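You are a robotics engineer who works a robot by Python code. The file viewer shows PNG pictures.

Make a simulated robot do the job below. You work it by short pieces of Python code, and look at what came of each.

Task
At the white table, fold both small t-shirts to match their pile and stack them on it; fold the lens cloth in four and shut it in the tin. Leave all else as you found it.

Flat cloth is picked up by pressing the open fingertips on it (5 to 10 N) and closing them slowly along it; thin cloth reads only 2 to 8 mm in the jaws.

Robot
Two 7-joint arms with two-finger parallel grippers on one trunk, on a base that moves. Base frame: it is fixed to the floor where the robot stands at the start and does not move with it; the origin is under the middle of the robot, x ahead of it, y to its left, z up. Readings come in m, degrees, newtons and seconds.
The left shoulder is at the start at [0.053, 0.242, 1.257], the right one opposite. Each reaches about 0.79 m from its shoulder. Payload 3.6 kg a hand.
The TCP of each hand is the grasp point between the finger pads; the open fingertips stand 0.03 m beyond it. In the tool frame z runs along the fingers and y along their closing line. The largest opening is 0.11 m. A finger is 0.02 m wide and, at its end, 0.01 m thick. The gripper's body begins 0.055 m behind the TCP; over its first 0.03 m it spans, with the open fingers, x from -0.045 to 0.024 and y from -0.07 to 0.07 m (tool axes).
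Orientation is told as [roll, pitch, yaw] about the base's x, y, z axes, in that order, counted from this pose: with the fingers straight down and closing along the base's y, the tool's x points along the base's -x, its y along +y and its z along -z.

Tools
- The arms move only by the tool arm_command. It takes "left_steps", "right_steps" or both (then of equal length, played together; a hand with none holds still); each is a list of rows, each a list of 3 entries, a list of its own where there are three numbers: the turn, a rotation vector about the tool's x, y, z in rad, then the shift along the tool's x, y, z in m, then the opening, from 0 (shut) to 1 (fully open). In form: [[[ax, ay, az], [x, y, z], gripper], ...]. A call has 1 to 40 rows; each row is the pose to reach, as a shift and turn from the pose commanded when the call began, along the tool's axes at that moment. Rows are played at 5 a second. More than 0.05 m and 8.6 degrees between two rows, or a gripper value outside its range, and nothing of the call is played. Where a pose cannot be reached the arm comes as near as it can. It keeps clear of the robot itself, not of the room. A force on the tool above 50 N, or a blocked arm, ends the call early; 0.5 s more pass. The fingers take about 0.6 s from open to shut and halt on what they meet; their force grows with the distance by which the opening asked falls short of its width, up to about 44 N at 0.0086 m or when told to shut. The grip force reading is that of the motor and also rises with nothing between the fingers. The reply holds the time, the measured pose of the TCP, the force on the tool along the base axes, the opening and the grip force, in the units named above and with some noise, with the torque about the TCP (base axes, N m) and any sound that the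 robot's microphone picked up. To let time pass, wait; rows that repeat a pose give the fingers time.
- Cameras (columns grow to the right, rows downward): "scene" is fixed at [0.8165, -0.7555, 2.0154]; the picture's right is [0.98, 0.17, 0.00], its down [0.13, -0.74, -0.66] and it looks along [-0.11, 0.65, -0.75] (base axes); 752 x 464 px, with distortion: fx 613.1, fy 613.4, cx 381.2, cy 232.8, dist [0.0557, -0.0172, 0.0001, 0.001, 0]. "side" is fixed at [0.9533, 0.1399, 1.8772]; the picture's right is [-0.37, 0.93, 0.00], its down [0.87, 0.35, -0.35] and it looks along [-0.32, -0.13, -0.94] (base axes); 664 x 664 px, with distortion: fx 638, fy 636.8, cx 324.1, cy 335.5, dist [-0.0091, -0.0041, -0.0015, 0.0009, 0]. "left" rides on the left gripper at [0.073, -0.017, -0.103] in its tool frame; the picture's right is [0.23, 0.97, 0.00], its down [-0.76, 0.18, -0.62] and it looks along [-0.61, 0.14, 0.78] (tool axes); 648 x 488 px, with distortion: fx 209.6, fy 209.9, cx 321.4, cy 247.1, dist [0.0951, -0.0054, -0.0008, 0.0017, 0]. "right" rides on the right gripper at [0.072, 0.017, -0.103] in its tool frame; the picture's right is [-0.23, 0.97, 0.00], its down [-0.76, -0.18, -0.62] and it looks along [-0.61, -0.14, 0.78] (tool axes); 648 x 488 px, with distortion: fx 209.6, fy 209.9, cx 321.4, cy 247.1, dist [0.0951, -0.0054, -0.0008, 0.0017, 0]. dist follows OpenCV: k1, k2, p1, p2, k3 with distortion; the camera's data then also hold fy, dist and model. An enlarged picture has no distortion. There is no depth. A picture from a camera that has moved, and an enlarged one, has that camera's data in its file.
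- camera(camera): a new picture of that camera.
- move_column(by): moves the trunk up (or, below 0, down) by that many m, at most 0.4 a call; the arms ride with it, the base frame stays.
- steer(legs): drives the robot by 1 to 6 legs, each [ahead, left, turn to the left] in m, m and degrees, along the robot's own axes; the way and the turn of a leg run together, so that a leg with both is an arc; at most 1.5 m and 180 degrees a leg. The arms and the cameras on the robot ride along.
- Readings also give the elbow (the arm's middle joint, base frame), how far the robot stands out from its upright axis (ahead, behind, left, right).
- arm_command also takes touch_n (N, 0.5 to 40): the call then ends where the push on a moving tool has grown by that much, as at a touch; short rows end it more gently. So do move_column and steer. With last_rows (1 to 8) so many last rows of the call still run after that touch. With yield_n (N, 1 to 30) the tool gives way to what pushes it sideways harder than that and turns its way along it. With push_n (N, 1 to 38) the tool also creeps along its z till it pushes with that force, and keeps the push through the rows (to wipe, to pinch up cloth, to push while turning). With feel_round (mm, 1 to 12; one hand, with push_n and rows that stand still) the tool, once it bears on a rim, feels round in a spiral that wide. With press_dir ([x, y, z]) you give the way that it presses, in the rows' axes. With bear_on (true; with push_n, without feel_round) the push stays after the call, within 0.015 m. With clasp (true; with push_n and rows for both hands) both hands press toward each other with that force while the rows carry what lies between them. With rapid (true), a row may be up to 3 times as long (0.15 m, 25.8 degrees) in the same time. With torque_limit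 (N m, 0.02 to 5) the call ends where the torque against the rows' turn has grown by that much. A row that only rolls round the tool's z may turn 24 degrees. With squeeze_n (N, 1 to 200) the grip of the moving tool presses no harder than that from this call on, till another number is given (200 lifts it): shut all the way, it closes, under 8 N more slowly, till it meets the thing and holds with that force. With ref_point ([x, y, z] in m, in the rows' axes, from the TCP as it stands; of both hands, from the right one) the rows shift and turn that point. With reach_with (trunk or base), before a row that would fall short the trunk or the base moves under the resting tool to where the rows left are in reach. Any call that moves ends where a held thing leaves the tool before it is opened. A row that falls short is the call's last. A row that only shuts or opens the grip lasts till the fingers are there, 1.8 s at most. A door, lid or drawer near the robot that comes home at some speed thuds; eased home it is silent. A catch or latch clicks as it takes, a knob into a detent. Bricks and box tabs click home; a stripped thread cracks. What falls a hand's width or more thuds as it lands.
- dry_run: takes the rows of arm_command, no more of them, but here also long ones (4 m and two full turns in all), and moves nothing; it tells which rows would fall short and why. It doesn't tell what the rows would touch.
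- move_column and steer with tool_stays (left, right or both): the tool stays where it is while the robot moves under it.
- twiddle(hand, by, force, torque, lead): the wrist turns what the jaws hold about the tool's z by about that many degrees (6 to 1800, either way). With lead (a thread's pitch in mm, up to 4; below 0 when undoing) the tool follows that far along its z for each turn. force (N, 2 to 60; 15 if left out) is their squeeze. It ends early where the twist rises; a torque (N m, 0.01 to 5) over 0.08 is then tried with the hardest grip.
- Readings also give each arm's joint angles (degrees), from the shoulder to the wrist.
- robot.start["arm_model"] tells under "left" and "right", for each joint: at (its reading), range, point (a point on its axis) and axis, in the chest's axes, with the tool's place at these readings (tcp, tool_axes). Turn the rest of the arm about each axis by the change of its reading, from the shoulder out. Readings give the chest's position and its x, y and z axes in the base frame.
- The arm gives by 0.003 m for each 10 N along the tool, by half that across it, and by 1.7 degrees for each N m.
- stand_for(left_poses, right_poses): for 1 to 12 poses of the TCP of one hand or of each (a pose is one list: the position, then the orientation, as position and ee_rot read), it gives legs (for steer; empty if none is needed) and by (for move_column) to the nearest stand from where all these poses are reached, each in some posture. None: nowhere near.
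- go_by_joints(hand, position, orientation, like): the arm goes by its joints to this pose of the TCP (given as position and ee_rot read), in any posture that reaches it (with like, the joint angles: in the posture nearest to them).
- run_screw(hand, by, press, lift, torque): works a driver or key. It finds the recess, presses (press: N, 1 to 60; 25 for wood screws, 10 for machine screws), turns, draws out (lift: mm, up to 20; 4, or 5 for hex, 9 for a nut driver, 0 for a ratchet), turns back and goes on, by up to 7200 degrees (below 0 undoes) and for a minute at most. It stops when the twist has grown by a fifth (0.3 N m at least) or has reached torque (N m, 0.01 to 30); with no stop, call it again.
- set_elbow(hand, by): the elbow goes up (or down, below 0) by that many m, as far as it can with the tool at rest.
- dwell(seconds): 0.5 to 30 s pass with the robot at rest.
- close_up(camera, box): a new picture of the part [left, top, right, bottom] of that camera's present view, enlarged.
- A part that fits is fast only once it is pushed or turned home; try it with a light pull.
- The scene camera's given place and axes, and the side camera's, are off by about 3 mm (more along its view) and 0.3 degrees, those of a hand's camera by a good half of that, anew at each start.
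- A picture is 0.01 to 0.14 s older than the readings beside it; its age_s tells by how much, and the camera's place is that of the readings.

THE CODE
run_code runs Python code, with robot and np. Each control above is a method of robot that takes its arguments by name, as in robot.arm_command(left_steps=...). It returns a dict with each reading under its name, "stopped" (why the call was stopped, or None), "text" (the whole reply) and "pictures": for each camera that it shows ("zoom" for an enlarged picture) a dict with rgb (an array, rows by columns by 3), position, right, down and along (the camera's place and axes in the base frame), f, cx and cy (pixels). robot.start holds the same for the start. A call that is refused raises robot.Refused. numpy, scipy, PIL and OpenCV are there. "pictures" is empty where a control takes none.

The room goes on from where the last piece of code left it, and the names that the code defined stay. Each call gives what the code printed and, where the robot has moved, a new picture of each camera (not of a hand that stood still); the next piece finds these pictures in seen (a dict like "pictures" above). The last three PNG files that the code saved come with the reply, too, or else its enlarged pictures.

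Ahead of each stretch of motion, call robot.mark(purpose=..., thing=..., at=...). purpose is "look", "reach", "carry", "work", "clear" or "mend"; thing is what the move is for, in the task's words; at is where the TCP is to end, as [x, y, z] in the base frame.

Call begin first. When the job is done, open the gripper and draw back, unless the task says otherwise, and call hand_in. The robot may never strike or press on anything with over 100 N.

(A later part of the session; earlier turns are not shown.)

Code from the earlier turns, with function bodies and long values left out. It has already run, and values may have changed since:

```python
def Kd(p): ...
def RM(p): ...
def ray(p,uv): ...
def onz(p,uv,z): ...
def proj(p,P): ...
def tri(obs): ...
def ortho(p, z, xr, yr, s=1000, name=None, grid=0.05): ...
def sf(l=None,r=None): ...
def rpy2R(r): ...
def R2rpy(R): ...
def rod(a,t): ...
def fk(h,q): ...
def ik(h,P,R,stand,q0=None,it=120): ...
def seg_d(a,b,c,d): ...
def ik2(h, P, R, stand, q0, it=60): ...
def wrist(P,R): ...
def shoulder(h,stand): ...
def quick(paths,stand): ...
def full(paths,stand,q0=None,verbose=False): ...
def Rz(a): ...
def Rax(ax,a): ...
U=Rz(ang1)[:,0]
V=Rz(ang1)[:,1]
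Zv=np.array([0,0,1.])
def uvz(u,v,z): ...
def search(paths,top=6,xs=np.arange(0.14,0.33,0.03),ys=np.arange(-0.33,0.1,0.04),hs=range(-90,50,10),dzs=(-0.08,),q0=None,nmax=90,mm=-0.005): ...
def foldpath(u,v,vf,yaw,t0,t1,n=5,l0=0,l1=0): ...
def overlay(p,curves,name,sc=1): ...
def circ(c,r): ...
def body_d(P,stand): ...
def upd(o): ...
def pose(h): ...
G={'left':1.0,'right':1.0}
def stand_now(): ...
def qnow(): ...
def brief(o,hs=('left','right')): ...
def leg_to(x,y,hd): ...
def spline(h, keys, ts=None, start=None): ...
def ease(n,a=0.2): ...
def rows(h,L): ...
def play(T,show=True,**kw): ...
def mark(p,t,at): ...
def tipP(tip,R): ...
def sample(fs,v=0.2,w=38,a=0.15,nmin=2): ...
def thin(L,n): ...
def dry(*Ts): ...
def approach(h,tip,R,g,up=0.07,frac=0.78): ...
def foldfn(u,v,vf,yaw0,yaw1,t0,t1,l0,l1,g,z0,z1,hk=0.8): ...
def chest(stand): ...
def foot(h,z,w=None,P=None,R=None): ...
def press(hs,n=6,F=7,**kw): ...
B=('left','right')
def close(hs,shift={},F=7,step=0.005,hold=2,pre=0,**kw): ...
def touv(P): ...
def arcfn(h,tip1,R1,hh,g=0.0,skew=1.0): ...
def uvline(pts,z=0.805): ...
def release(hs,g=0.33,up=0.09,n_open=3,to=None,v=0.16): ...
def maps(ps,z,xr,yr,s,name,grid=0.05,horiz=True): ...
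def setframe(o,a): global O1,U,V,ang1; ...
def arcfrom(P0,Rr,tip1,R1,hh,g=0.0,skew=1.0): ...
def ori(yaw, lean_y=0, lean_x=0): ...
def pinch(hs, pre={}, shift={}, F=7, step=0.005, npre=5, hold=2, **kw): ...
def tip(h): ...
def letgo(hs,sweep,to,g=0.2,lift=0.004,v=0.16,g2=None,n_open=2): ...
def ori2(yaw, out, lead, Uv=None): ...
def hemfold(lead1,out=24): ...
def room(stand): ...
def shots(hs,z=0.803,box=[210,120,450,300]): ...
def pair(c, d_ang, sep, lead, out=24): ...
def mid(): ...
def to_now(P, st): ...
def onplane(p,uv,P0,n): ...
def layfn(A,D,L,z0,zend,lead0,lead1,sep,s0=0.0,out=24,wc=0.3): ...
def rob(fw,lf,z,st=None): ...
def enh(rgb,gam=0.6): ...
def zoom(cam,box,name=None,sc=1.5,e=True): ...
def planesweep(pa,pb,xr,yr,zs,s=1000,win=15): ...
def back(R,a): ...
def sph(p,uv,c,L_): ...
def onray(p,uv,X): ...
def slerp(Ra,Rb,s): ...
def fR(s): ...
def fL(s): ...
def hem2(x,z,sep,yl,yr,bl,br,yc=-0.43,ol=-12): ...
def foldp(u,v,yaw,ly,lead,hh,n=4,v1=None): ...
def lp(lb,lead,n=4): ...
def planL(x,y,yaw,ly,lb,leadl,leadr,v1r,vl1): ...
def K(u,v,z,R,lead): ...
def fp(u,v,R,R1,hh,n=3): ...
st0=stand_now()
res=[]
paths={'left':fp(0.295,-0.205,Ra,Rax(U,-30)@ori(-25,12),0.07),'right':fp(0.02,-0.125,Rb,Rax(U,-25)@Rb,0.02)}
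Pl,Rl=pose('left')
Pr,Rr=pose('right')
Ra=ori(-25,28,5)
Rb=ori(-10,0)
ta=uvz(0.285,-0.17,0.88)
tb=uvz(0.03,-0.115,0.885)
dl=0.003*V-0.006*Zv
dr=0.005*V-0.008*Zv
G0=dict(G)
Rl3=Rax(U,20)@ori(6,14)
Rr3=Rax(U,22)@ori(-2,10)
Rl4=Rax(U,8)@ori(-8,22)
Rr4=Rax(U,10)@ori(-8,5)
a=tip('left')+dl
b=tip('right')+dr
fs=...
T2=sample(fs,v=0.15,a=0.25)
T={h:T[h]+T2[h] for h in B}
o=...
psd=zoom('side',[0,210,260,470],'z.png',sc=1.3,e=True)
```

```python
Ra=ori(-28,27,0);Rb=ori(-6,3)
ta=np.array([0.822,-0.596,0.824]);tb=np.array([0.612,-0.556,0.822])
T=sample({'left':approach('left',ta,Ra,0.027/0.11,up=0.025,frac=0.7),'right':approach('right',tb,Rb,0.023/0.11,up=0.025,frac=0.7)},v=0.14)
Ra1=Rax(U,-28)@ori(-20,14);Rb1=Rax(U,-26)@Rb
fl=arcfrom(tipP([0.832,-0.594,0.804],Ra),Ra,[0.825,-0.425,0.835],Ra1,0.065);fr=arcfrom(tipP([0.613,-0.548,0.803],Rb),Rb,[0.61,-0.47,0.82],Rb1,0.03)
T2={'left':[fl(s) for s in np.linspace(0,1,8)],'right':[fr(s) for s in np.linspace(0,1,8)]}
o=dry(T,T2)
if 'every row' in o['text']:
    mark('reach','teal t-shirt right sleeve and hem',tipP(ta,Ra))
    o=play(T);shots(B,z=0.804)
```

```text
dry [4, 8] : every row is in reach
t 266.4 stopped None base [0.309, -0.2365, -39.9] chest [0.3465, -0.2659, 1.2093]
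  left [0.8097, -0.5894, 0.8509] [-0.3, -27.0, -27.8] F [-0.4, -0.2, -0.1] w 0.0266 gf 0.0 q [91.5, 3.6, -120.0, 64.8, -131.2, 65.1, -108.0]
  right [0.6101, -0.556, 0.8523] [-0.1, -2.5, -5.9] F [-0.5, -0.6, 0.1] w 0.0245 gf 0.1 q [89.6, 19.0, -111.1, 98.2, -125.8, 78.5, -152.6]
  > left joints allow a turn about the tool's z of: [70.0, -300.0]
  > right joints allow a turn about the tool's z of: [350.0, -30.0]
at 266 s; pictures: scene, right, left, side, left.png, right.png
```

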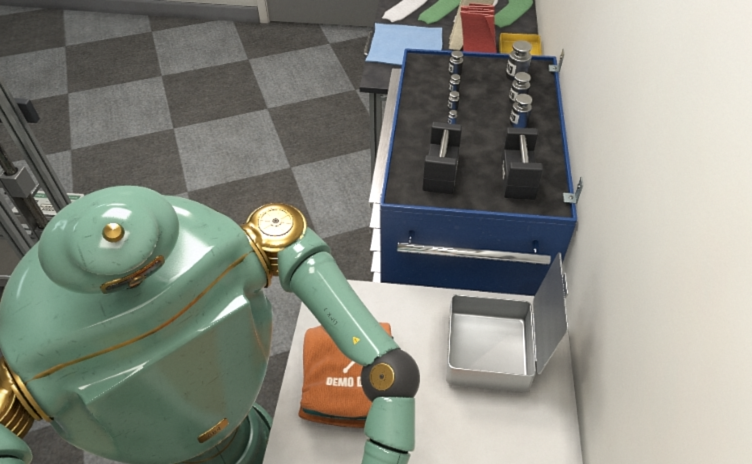

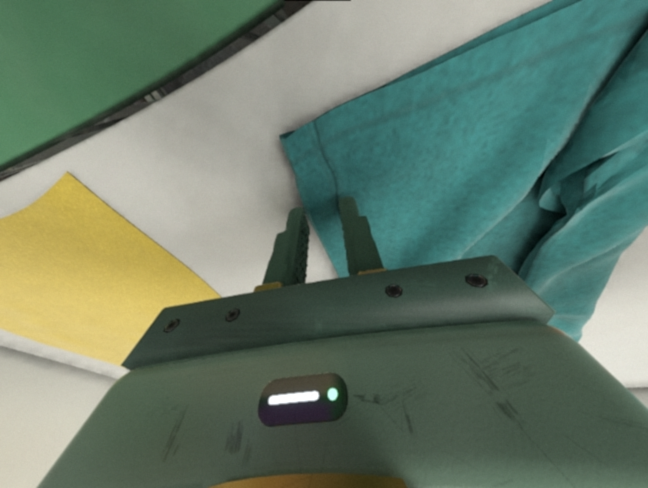

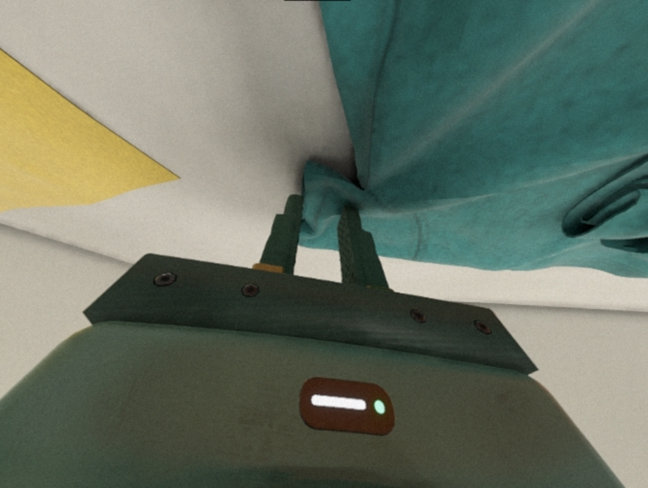

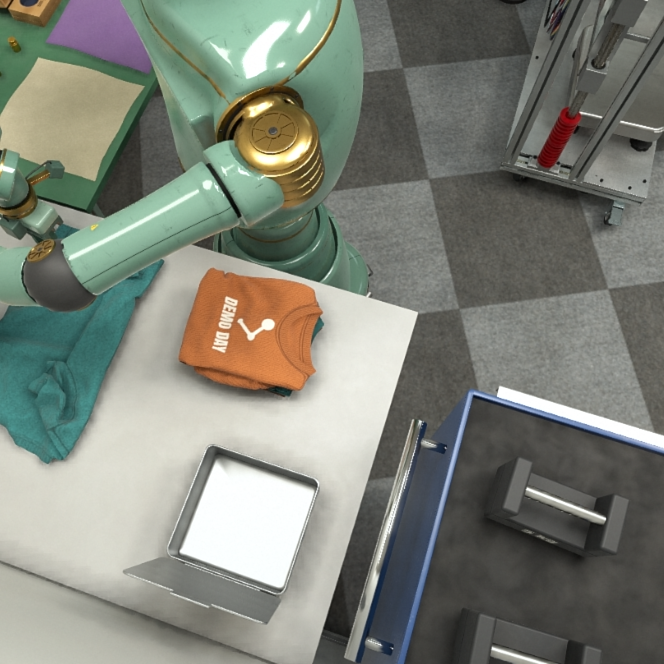

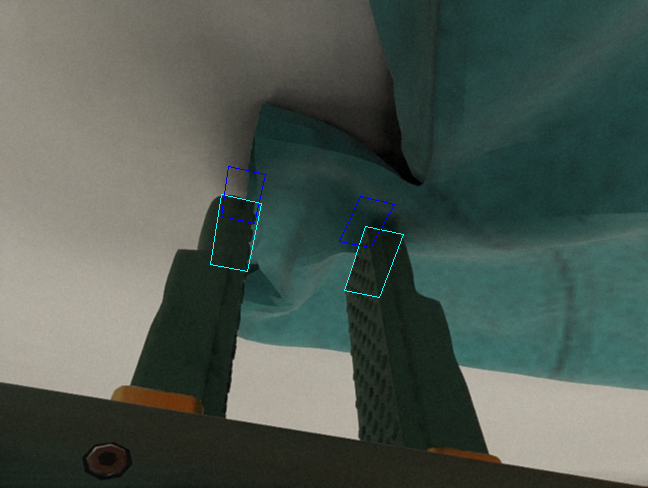

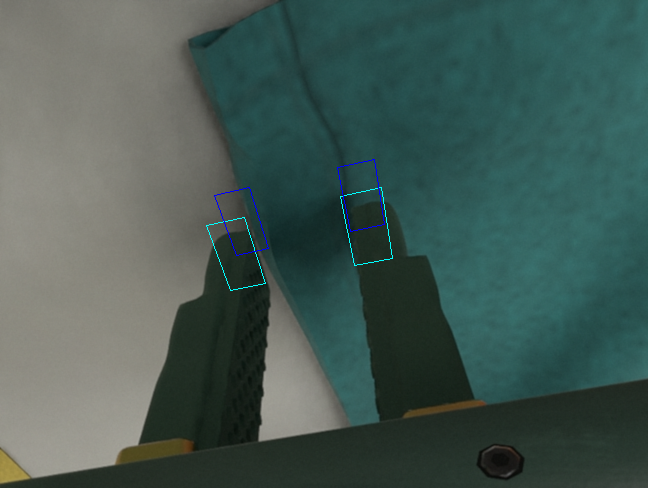

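```python
yl=Rz(-28)[:,1];yr=Rz(-6)[:,1]
mark('work','teal t-shirt right side',tipP([0.832,-0.594,0.804],Ra))
o=pinch(B,pre={'left':-0.002*yl,'right':-0.002*yr},shift={'left':0.010*yl,'right':0.009*yr},F=7,npre=8,step=0.004)
for h in B: zoom(h,[210,120,450,300],h+'.png',sc=1,e=False);print(tip(h),touv(tip(h)))
```

```text
t 270.0 stopped None base [0.309, -0.2365, -39.9] chest [0.3456, -0.2651, 1.2094]
  left [0.8194, -0.5866, 0.8391] [-0.4, -27.7, -28.1] F [-0.9, -1.6, 6.9] w 0.0029 gf 44.1 q [89.8, 3.9, -120.4, 62.6, -131.8, 62.8, -108.2]
  right [0.6117, -0.5496, 0.832] [0.0, -3.0, -6.0] F [-0.5, -2.4, 9.2] w 0.002 gf 35.7 q [87.1, 17.5, -111.8, 96.0, -127.3, 76.4, -151.1]
  > left joints allow a turn about the tool's z of: [70.0, -300.0]
  > right joints allow a turn about the tool's z of: [350.0, -30.0]
[ 0.8316 -0.5934  0.8125] [ 0.2633 -0.1711]
[ 0.6133 -0.5498  0.802 ] [ 0.0485 -0.1124]
at 270 s; pictures: scene, right, left, side, left.png, right.png
```

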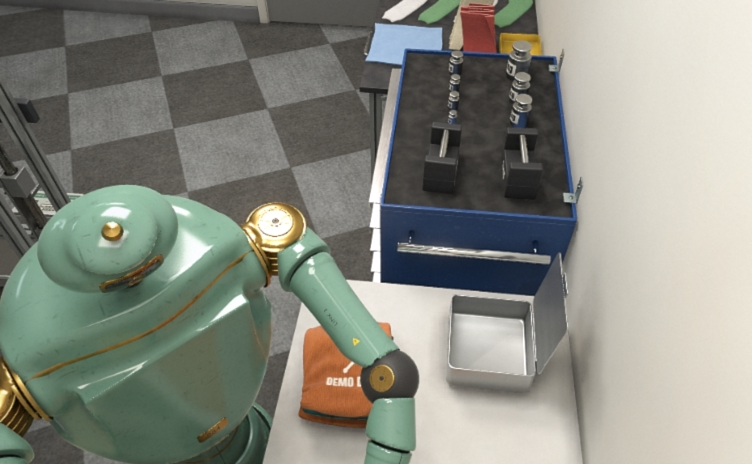

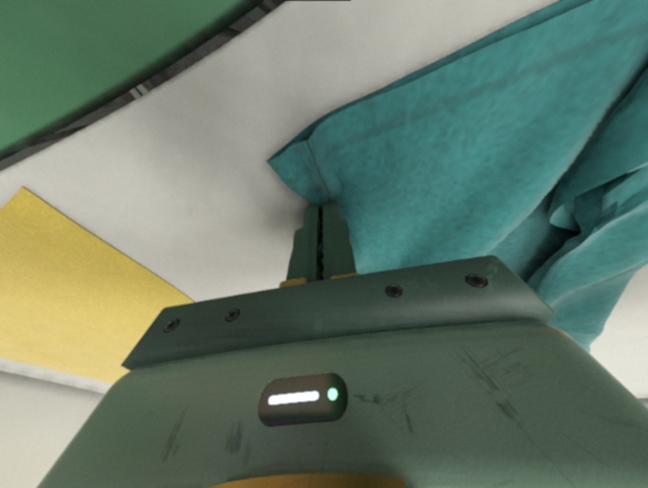

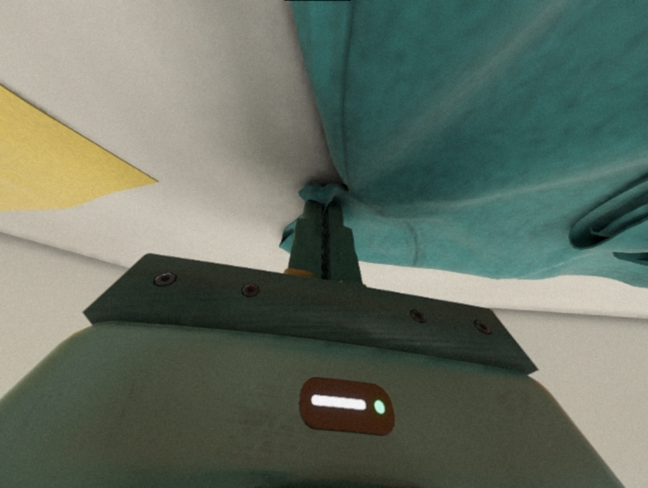

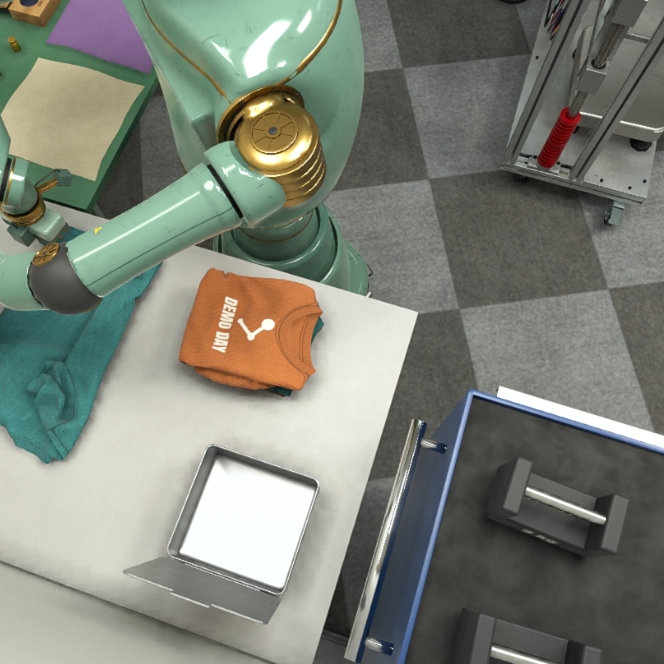

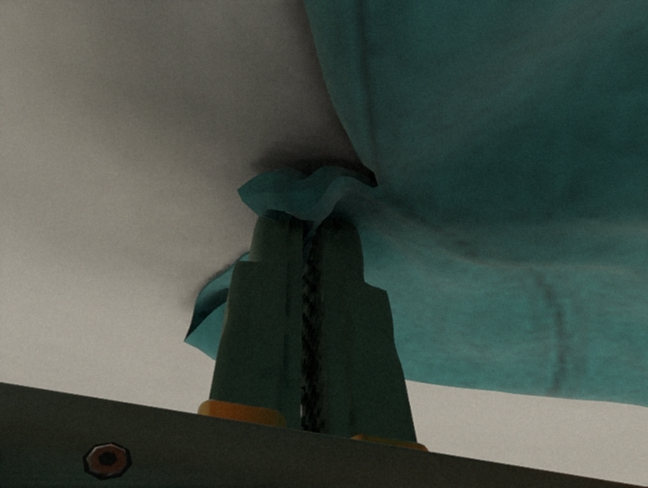

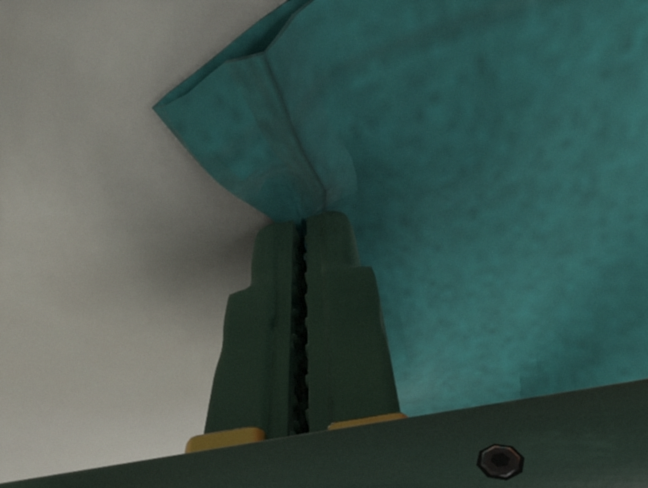

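```python
Pl,Rl=pose('left');Pr,Rr=pose('right');ul,vl=touv(tip('left'));ur,vr=touv(tip('right'))
Ra1=Rax(U,-28)@ori(4,14);Rb1=Rax(U,-28)@ori(0,3)
fl=arcfrom(Pl,Rl,uvz(ul+0.006,-0.004,0.838),Ra1,0.062);fr=arcfrom(Pr,Rr,uvz(ur-0.002,-0.036,0.821),Rb1,0.03)
T=sample({'left':fl,'right':fr},v=0.11)
o=dry(T)
if 'every row' in o['text']:
    mark('work','teal t-shirt right side fold',T['left'][-1][0])
    o=play(T)
    psd=zoom('side',[0,210,260,470],'z.png',sc=1.3,e=True)
```

```text
dry [12] : every row is in reach
t 272.9 stopped None base [0.309, -0.2365, -39.9] chest [0.3467, -0.2658, 1.2093]
  left [0.8182, -0.4121, 0.8611] [-28.0, -12.1, 10.4] F [0.0, -0.3, 0.2] w 0.0029 gf 44.3 q [87.3, 46.8, -112.5, 110.5, -154.8, 57.5, -61.5]
  right [0.6038, -0.4593, 0.8445] [-28.2, -4.2, 2.0] F [-0.3, -0.4, 0.1] w 0.0018 gf 35.1 q [94.8, -12.0, -125.4, 97.8, -141.1, 98.7, -133.2]
  > left joints allow a turn about the tool's z of: [140.0, -260.0]
  > right joints allow a turn about the tool's z of: [320.0, -50.0]
at 273 s; pictures: scene, right, left, side, z.png
```

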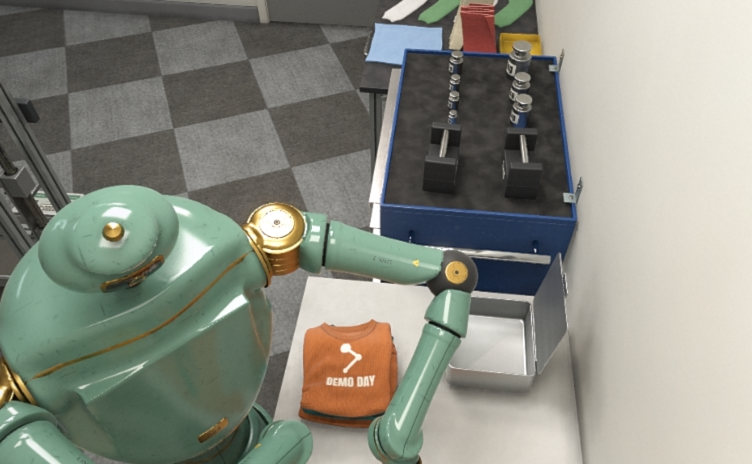

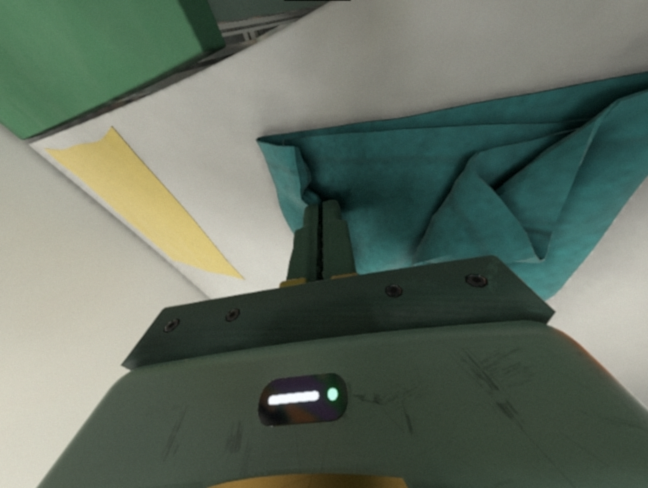

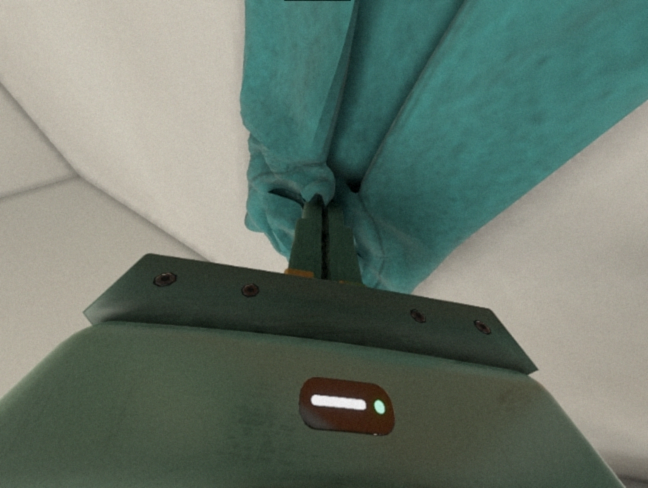

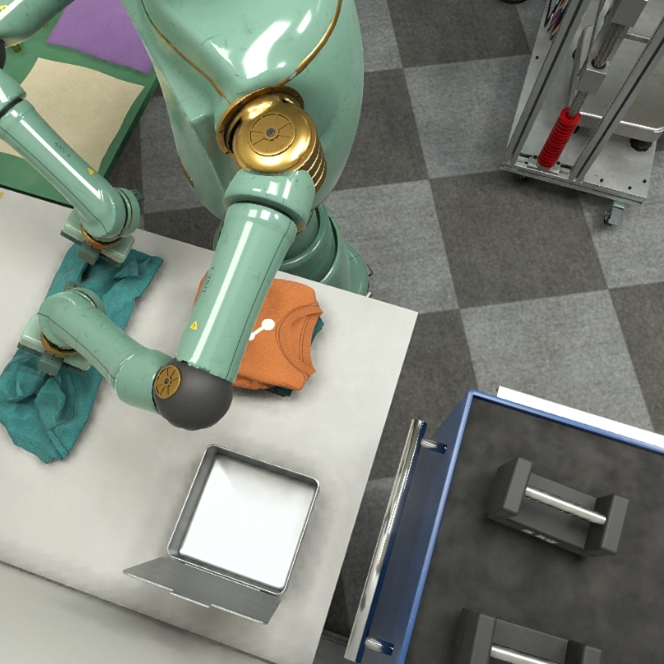

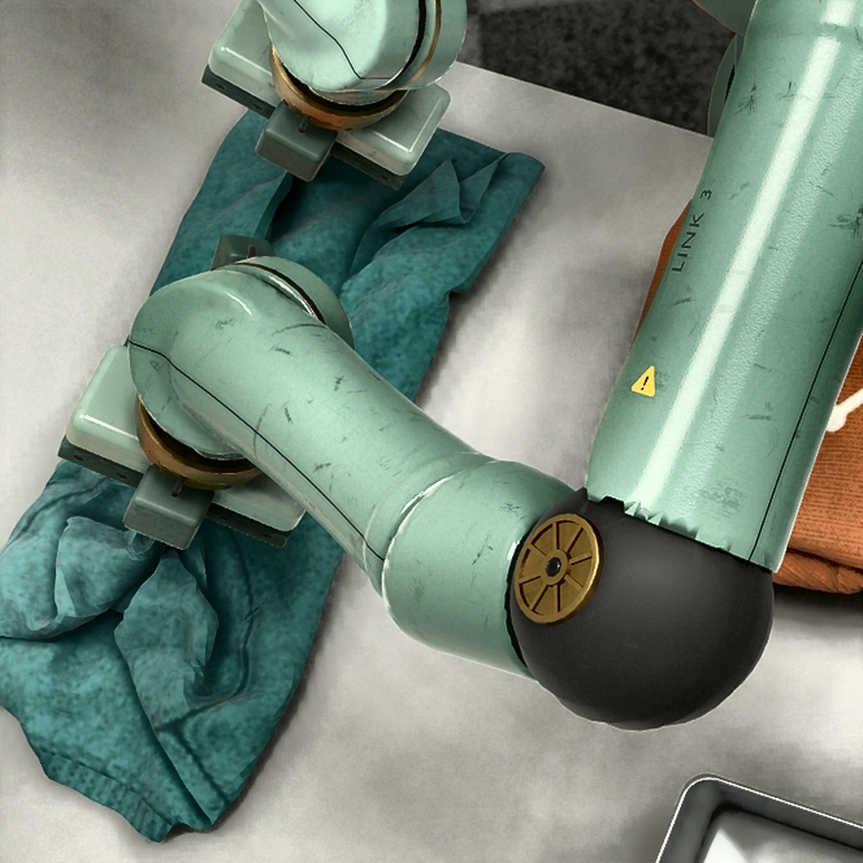

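```python
for px in [(247,110),(215,160),(155,280),(60,460),(0,550),(545,165),(450,292),(290,700)]:
    X=onz(psd,np.array(px)/1.3,0.812);print(px,X.round(3),touv(X))
for px in [(258,139),(272,180),(292,230)]:
    X=onz(seen['right'],px,0.808);print('r',px,X.round(3),touv(X))
for px in [(246,5),(241,100),(249,150),(246,225)]:
    X=onz(seen['left'],px,0.812);print('l',px,X.round(3),touv(X))
pl=zoom('left',[190,60,450,300],'a.png',sc=1.4)
pr=zoom('right',[210,90,430,260],'b.png',sc=1.3)
```

```text
(247, 110) [ 0.589 -0.516  0.812] [ 0.027  -0.0774]
(215, 160) [ 0.624 -0.517  0.812] [ 0.0616 -0.0807]
(155, 280) [ 0.701 -0.51   0.812] [ 0.1392 -0.0793]
(60, 460) [ 0.812 -0.503  0.812] [ 0.2502 -0.0799]
(0, 550) [ 0.867 -0.506  0.812] [ 0.3052 -0.0864]
(545, 165) [ 0.557 -0.343  0.812] [0.007  0.0981]
(450, 292) [ 0.647 -0.356  0.812] [0.0955 0.0789]
(290, 700) [ 0.881 -0.324  0.812] [0.3312 0.0938]
r (258, 139) [ 0.56  -0.515  0.808] [-0.0021 -0.0737]
r (272, 180) [ 0.589 -0.518  0.808] [ 0.0266 -0.0789]
r (292, 230) [ 0.64  -0.519  0.808] [ 0.0773 -0.0839]
l (246, 5) [ 0.756 -0.51   0.812] [ 0.1941 -0.0831]
l (241, 100) [ 0.801 -0.517  0.812] [ 0.2382 -0.0924]
l (249, 150) [ 0.834 -0.51   0.812] [ 0.2718 -0.0882]
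l (246, 225) [ 0.936 -0.514  0.812] [ 0.3728 -0.0995]
at 273 s; pictures: a.png, b.png
```

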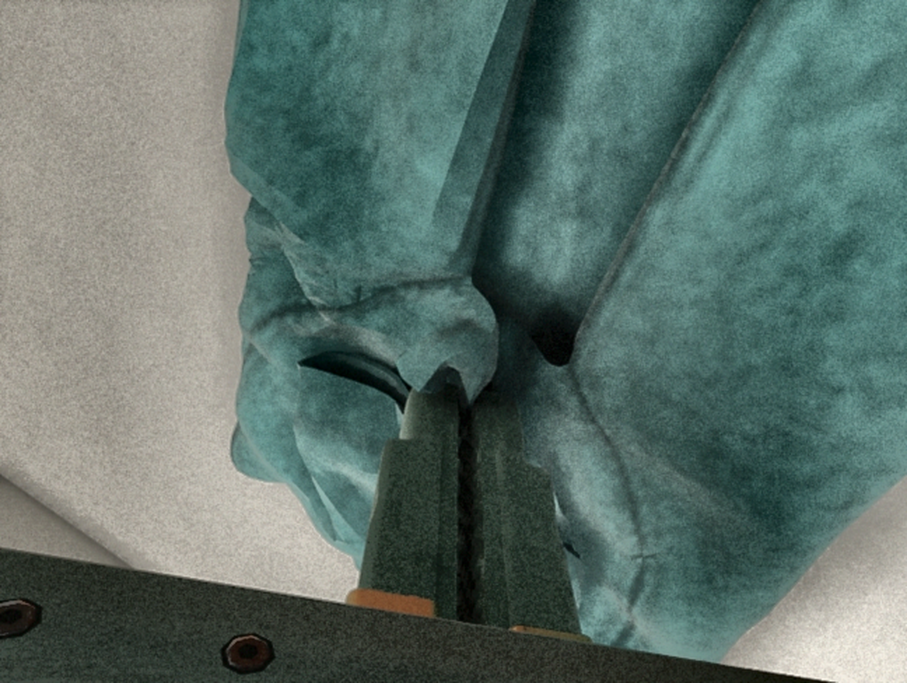

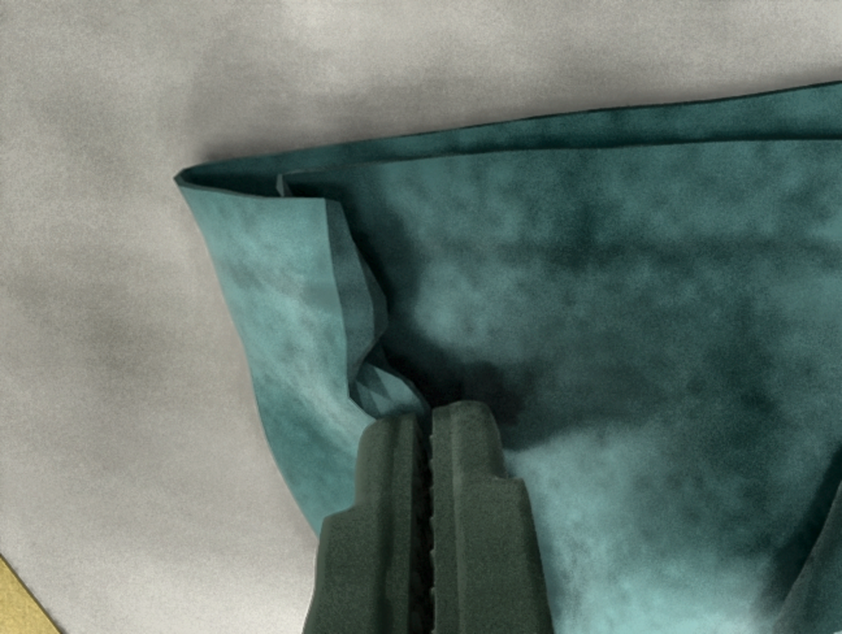

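```python
Pl,Rl=pose('left');Pr,Rr=pose('right')
Ra=ori(50,-10);Rb=ori(-50,-8)
ta=np.array([0.69,-0.355,0.93]);tb=np.array([0.615,-0.505,0.915])
dl=0.005*V-0.005*Zv;dr=0.001*V-0.005*Zv
T={'left':[(Pl+dl*0.6,Rl,0),(Pl+dl,Rl,0.1),(Pl+dl,Rl,0.2),(Pl+dl,Rl,0.2)],'right':[(Pr+dr*0.6,Rr,0),(Pr+dr,Rr,0.1),(Pr+dr,Rr,0.2),(Pr+dr,Rr,0.2)]}
G0=dict(G);G['left']=G['right']=0.2
a=tip('left')+dl;b=tip('right')+dr
Rl4=Rax(U,-18)@ori(14,8);Rr4=Rax(U,-18)@ori(-12,0)
fs={'left':spline('left',[(tipP(a+0.02*V+0.014*Zv,Rl),Rl,0.2),(tipP(a+0.04*V+0.055*Zv-0.015*U,Rl4),Rl4,0.22),(tipP(ta,Ra),Ra,0.3)],[0.22,0.45,1],start=(Pl+dl,Rl)),
    'right':spline('right',[(tipP(b+0.02*V+0.01*Zv,Rr),Rr,0.2),(tipP(b+0.02*V+0.05*Zv,Rr4),Rr4,0.22),(tipP(tb,Rb),Rb,0.3)],[0.22,0.45,1],start=(Pr+dr,Rr))}
G.update(G0)
T2=sample(fs,v=0.15,a=0.25)
T={h:T[h]+T2[h] for h in B}
o=dry(T)
stH=(0.316,-0.261,-7,-0.05)
pp={'left':[(tipP(ta,Ra),Ra)],'right':[(tipP(tb,Rb),Rb)]}
for hd in (-40,-30,-20,-7):print(hd,quick(pp,(0.312,-0.25,hd,-0.05)),full(pp,(0.312,-0.25,hd,-0.05),qnow()))
```

```text
dry [16] : every row is in reach
-40 0.06050632540744322 (np.float64(0.0001), np.float64(12.5), np.float64(0.189))
-30 0.10338793780311512 (np.float64(0.0), np.float64(22.2), np.float64(0.189))
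-20 0.11036483912092312 (np.float64(0.0), np.float64(24.4), np.float64(0.189))
-7 0.05802409940839365 (np.float64(0.0001), np.float64(12.0), np.float64(0.189))
at 273 s; pictures: scene, side
```

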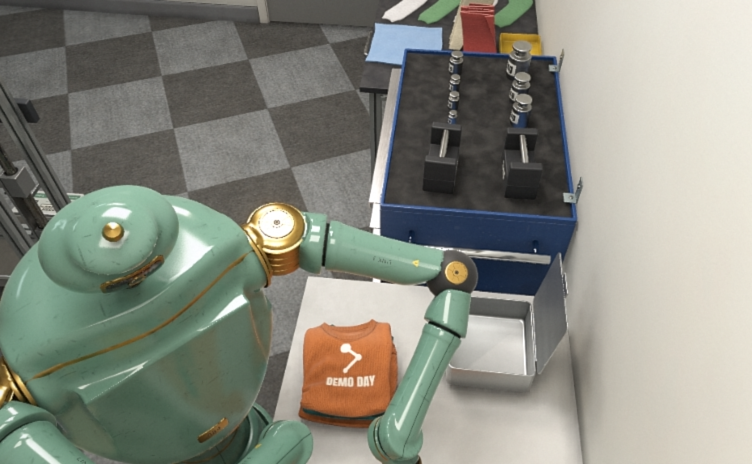

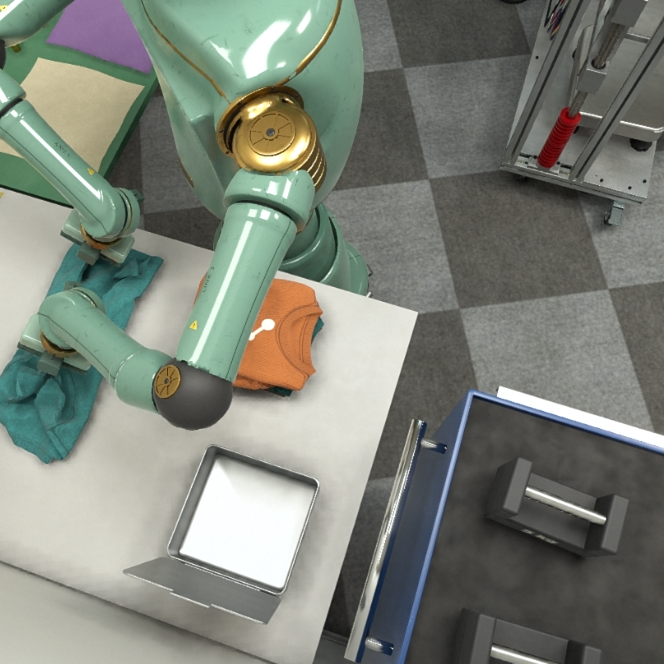

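```python
mark('clear','teal t-shirt',tipP(ta,Ra))
o=play(T)
psd=zoom('side',[0,210,260,470],'z.png',sc=1.3,e=True)
```

```text
t 276.9 stopped None base [0.309, -0.2365, -39.9] chest [0.3468, -0.2658, 1.2084]
  left [0.6931, -0.3514, 0.9596] [-0.2, 10.1, 50.4] F [0.0, -0.4, 0.2] w 0.0317 gf 0.1 q [97.8, 50.1, -103.1, 129.3, -120.2, 83.0, -34.2]
  right [0.6174, -0.5085, 0.944] [0.3, 7.9, -50.2] F [-0.1, -0.1, 0.1] w 0.0329 gf 0.0 q [90.0, 15.9, -94.6, 98.2, -121.4, 100.9, -118.8]
  > left joints allow a turn about the tool's z of: [140.0, -240.0]
  > right joints allow a turn about the tool's z of: [310.0, -60.0]
at 277 s; pictures: scene, right, left, side, z.png
```

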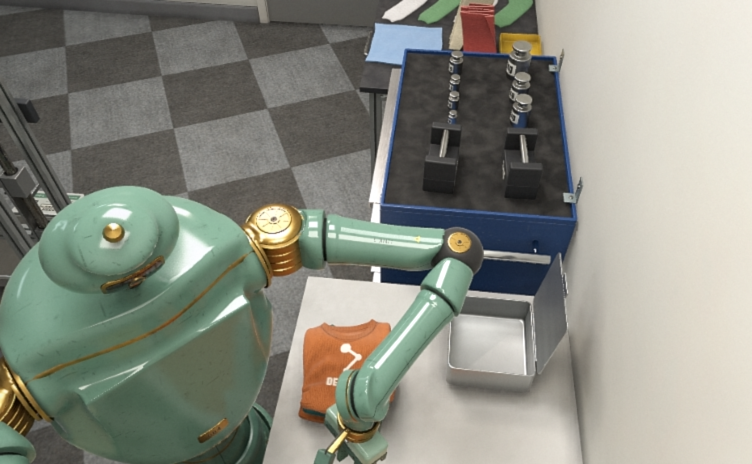

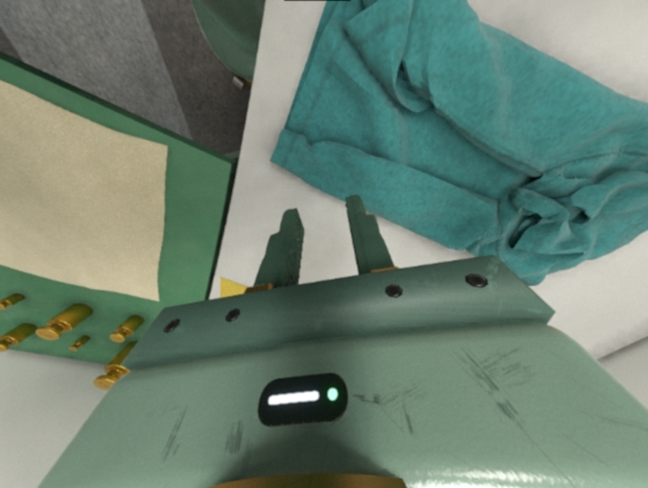

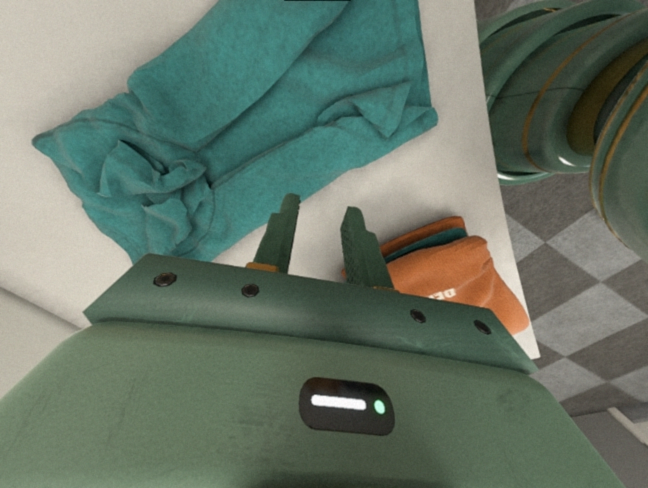

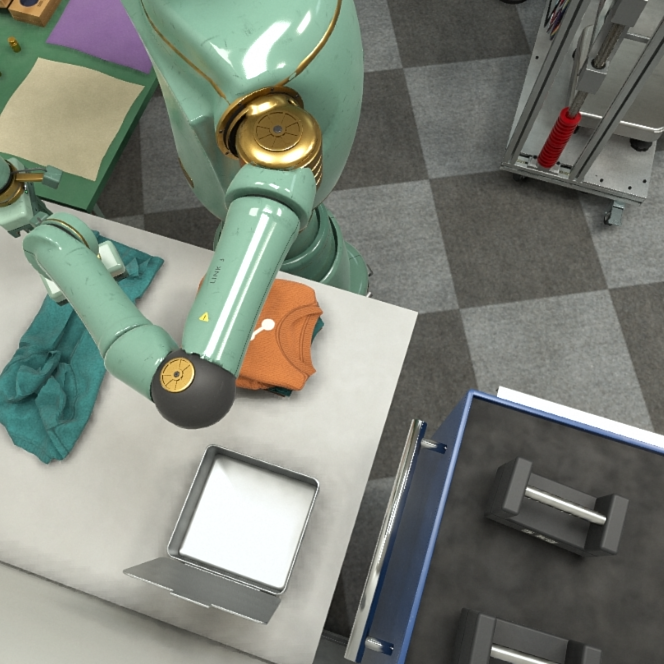

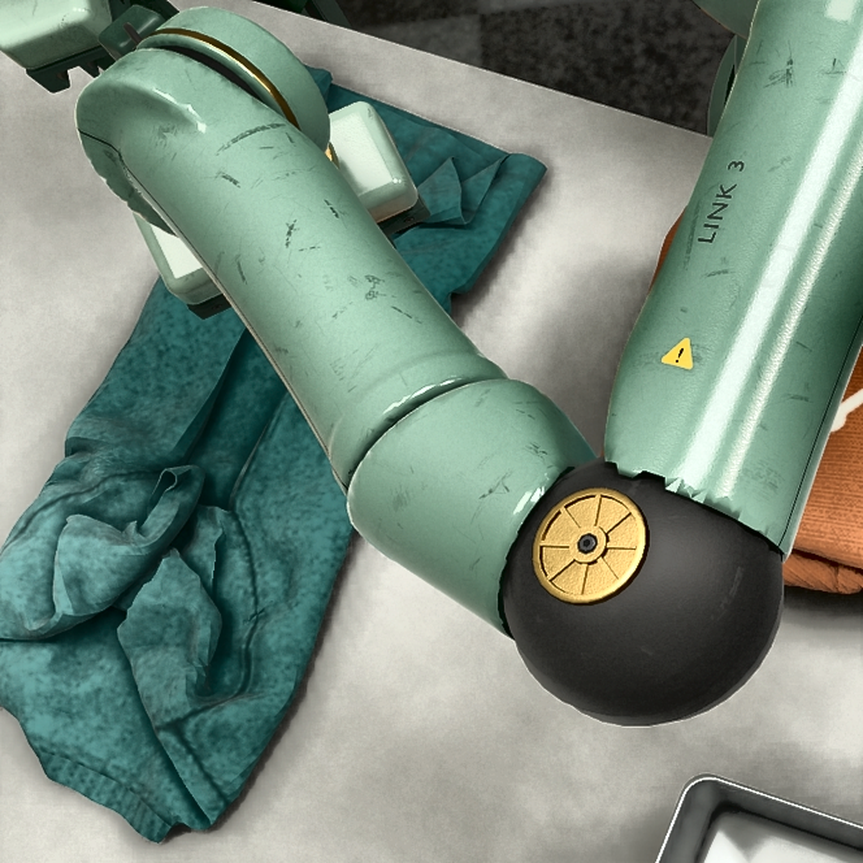

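```python
pl=zoom('left',[20,40,300,280],'a.png',sc=1.5)
pr=zoom('right',[400,90,648,300],'b.png',sc=1.4)
maps([psd,seen['left'],seen['right']],0.81,(0.52,1.02),(-0.60,-0.27),1500,'m.png')
```

```text
at 277 s; pictures: a.png, b.png, m.png
```

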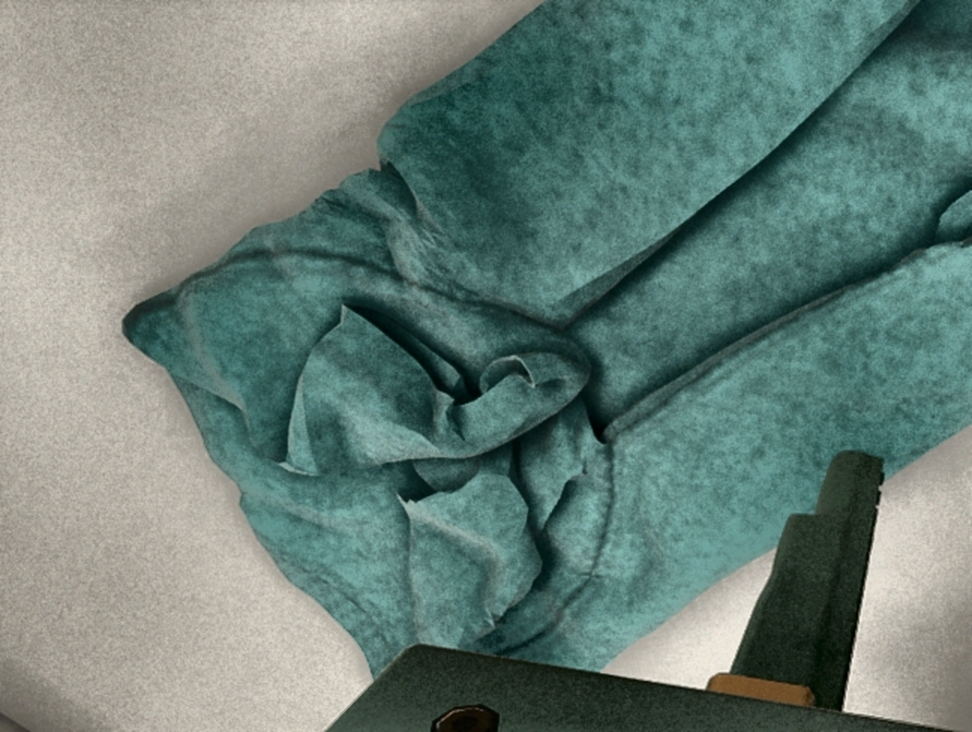

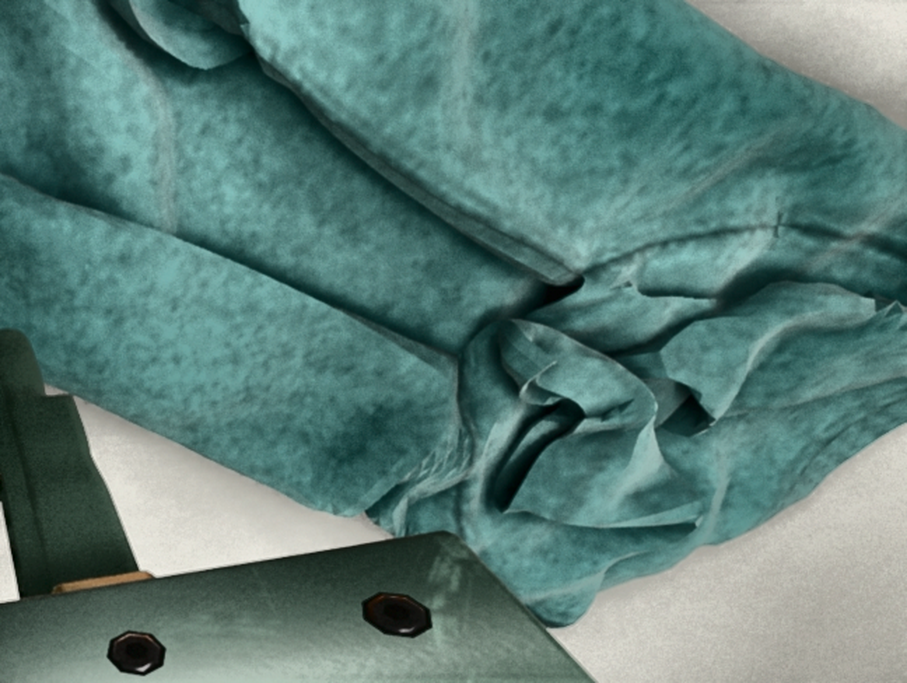

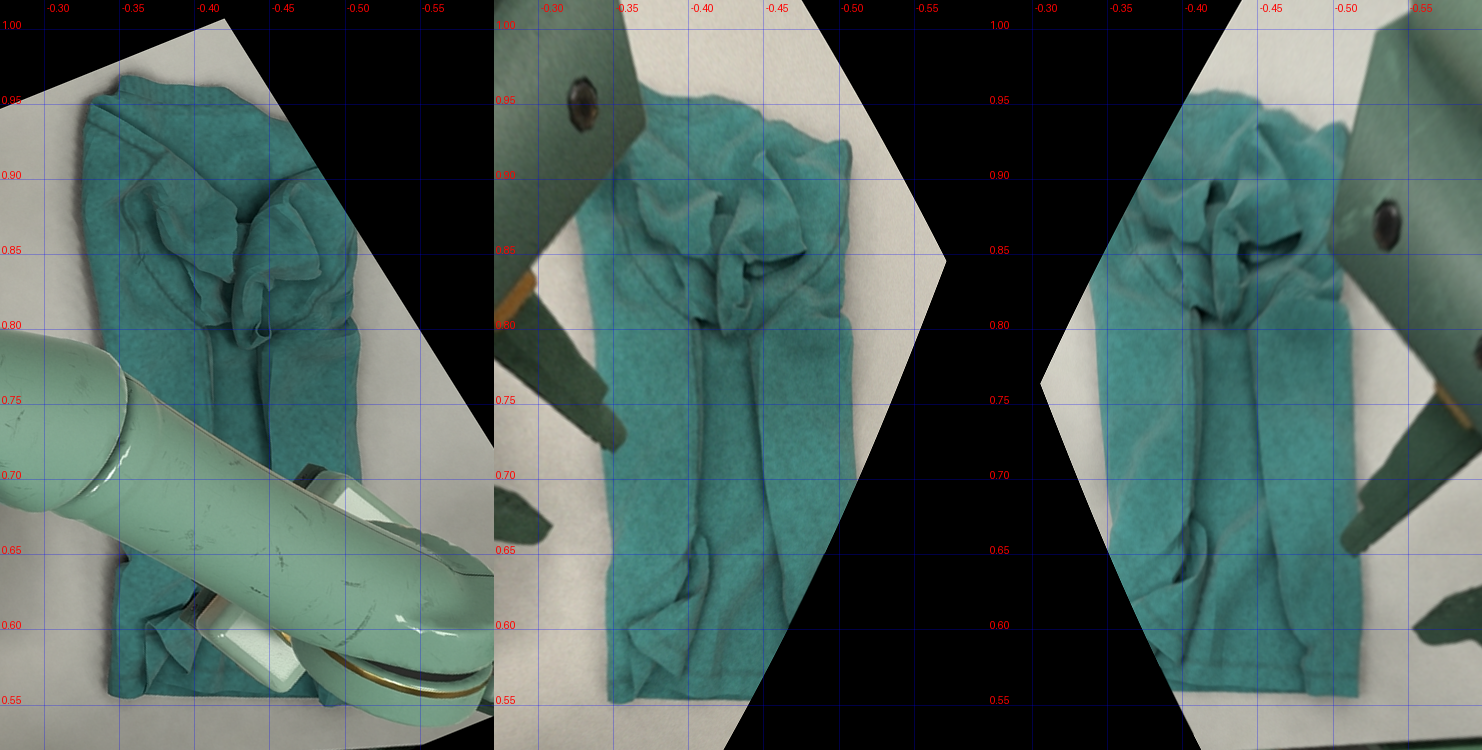

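```python
for a,b,c in [((345,305),(505,512),(68,520)),((530,385),(525,400),(165,472)),((280,466),(697,523),(20,635)),((400,495),(705,430),(118,628)),((525,520),(662,352),(170,555)),((125,325),(570,620),None)]:
    obs=[(pl,np.array(a)/1.5),(pr,np.array(b)/1.4)]+([(psd,np.array(c)/1.3)] if c else [])
    print(tri(obs))
```

```text
(array([ 0.8421, -0.4736,  0.8297]), [0.0021, 0.0043, 0.0023])
(array([ 0.8026, -0.4349,  0.839 ]), [0.008, 0.0102, 0.0026])
(array([ 0.9018, -0.4503,  0.8353]), [0.0064, 0.0012, 0.0073])
(array([ 0.8818, -0.4216,  0.8229]), [0.0024, 0.0033, 0.0011])
(array([ 0.8381, -0.4051,  0.8341]), [0.0123, 0.009, 0.0042])
(array([ 0.9022, -0.4981,  0.8339]), [0.0014, 0.0014])
at 277 s; pictures: none, as the robot has not moved
```

```python
setframe((0.557,-0.430),2.0)
for X in [(0.555,-0.343),(0.557,-0.516),(0.70,-0.345),(0.70,-0.511),(0.80,-0.336),(0.80,-0.508),(0.9,-0.325),(0.9,-0.505),(0.96,-0.40)]:print(X,touv([*X,0]))
def hp(yl_,ol,orr,n=5):
    o={}
    for h,v,yw,out in(('left',0.070,yl_,ol),('right',-0.070,-88,orr)):
        R=ori2(yw,out,0);R1=ori2(yw if h=='right' else 88,out if h=='right' else 22,5)
        f=arcfrom(tipP(uvz(0.014,v,0.806),R),R,uvz(0.335,v*1.1,0.855),R1,0.115)
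        o[h]=[f(s)[:2] for s in np.linspace(0,1,n)]
    return o
for yl_,ol,orr in [(80,18,22),(88,18,22)]:
    paths=hp(yl_,ol,orr)
    print(yl_,ol,quick(paths,stH),full(paths,stH,qnow()))
    o=search(paths,top=5,xs=np.arange(0.27,0.34,0.015),ys=np.arange(-0.30,-0.2,0.02),hs=range(-25,5,4),dzs=(-0.05,),q0=qnow(),nmax=30,mm=-0.02)
```

```text
(0.555, -0.343) [0.001 0.087]
(0.557, -0.516) [-0.003  -0.0859]
(0.7, -0.345) [0.1459 0.08  ]
(0.7, -0.511) [ 0.1401 -0.0859]
(0.8, -0.336) [0.2461 0.0855]
(0.8, -0.508) [ 0.2401 -0.0864]
(0.9, -0.325) [0.3465 0.093 ]
(0.9, -0.505) [ 0.3402 -0.0869]
(0.96, -0.4) [0.4038 0.0159]
80 18 0.008245803568953991 (np.float64(0.0002), np.float64(14.0), np.float64(0.201))
45 candidates
0.017 0.017 [ 0.32 -0.28 -5.   -0.05] (0.0001, 12.0, 0.201)
0.015 0.015 [ 0.32 -0.26 -5.   -0.05] (0.0001, 12.9, 0.201)
0.011 0.012 [ 0.33 -0.22 -5.   -0.05] (0.0001, 13.4, 0.201)
0.01 0.011 [ 0.33 -0.24 -5.   -0.05] (0.0001, 11.9, 0.201)
0.01 0.011 [ 0.33 -0.24 -9.   -0.05] (0.0001, 14.3, 0.201)
88 18 0.008245803568953991 (np.float64(0.0002), np.float64(14.0), np.float64(0.201))
45 candidates
0.014 0.015 [ 0.32 -0.26 -5.   -0.05] (0.0001, 12.9, 0.201)
0.012 0.013 [ 0.32 -0.28 -5.   -0.05] (0.0001, 12.0, 0.201)
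0.007 0.008 [ 0.32 -0.24 -5.   -0.05] (0.0001, 14.1, 0.201)
0.006 0.007 [ 0.32 -0.28 -1.   -0.05] (0.0001, 9.4, 0.201)
0.005 0.006 [ 0.33 -0.22 -9.   -0.05] (0.0002, 15.0, 0.201)
at 277 s; pictures: none, as the robot has not moved
```

```python
stH=(0.316,-0.261,-6)
mark('reach','teal t-shirt hem',uvz(0.014,0.07,0.835))
o=upd(robot.steer(legs=[leg_to(*stH)],tool_stays='both'));brief(o,B)
for yl_,ol in [(88,20),(80,20),(75,24)]:
    Ra=ori2(yl_,ol,0);Rb=ori2(-88,22,0)
    ta=uvz(0.014,0.074,0.835);tb=uvz(0.013,-0.075,0.830)
    T=sample({'left':approach('left',ta,Ra,0.3,up=0.03),'right':approach('right',tb,Rb,0.3,up=0.03)},v=0.15)
    fl=arcfrom(tipP(uvz(0.024,0.066,0.806),Ra),Ra,uvz(0.335,0.078,0.855),ori2(88,22,5),0.115)
    fr=arcfrom(tipP(uvz(0.024,-0.068,0.804),Rb),Rb,uvz(0.335,-0.078,0.855),ori2(-88,22,5),0.115)
    o=dry(T,{'left':[(tipP(uvz(0.014,0.066,0.806),Ra),Ra,0.3)]+[fl(s) for s in np.linspace(0,1,10)],'right':[(tipP(uvz(0.013,-0.068,0.804),Rb),Rb,0.3)]+[fr(s) for s in np.linspace(0,1,10)]})
```

```text
t 282.4 stopped None base [0.3204, -0.2603, -5.7] chest [0.3647, -0.2645, 1.2085]
  left [0.6943, -0.3492, 0.9596] [0.0, 10.2, 50.8] F [0.2, -0.2, 0.1] w 0.0317 gf 0.1 q [97.2, 8.6, -100.5, 99.7, -110.6, 84.3, -58.0]
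  right [0.6185, -0.5058, 0.9441] [0.1, 8.0, -49.6] F [-0.2, 0.0, 0.1] w 0.0329 gf 0.1 q [84.9, 61.3, -92.7, 134.8, -126.3, 96.9, -92.1]
dry [8, 11] : every row is in reach
dry [8, 11] : every row is in reach
dry [8, 11] : every row is in reach
at 282 s; pictures: scene, side
```

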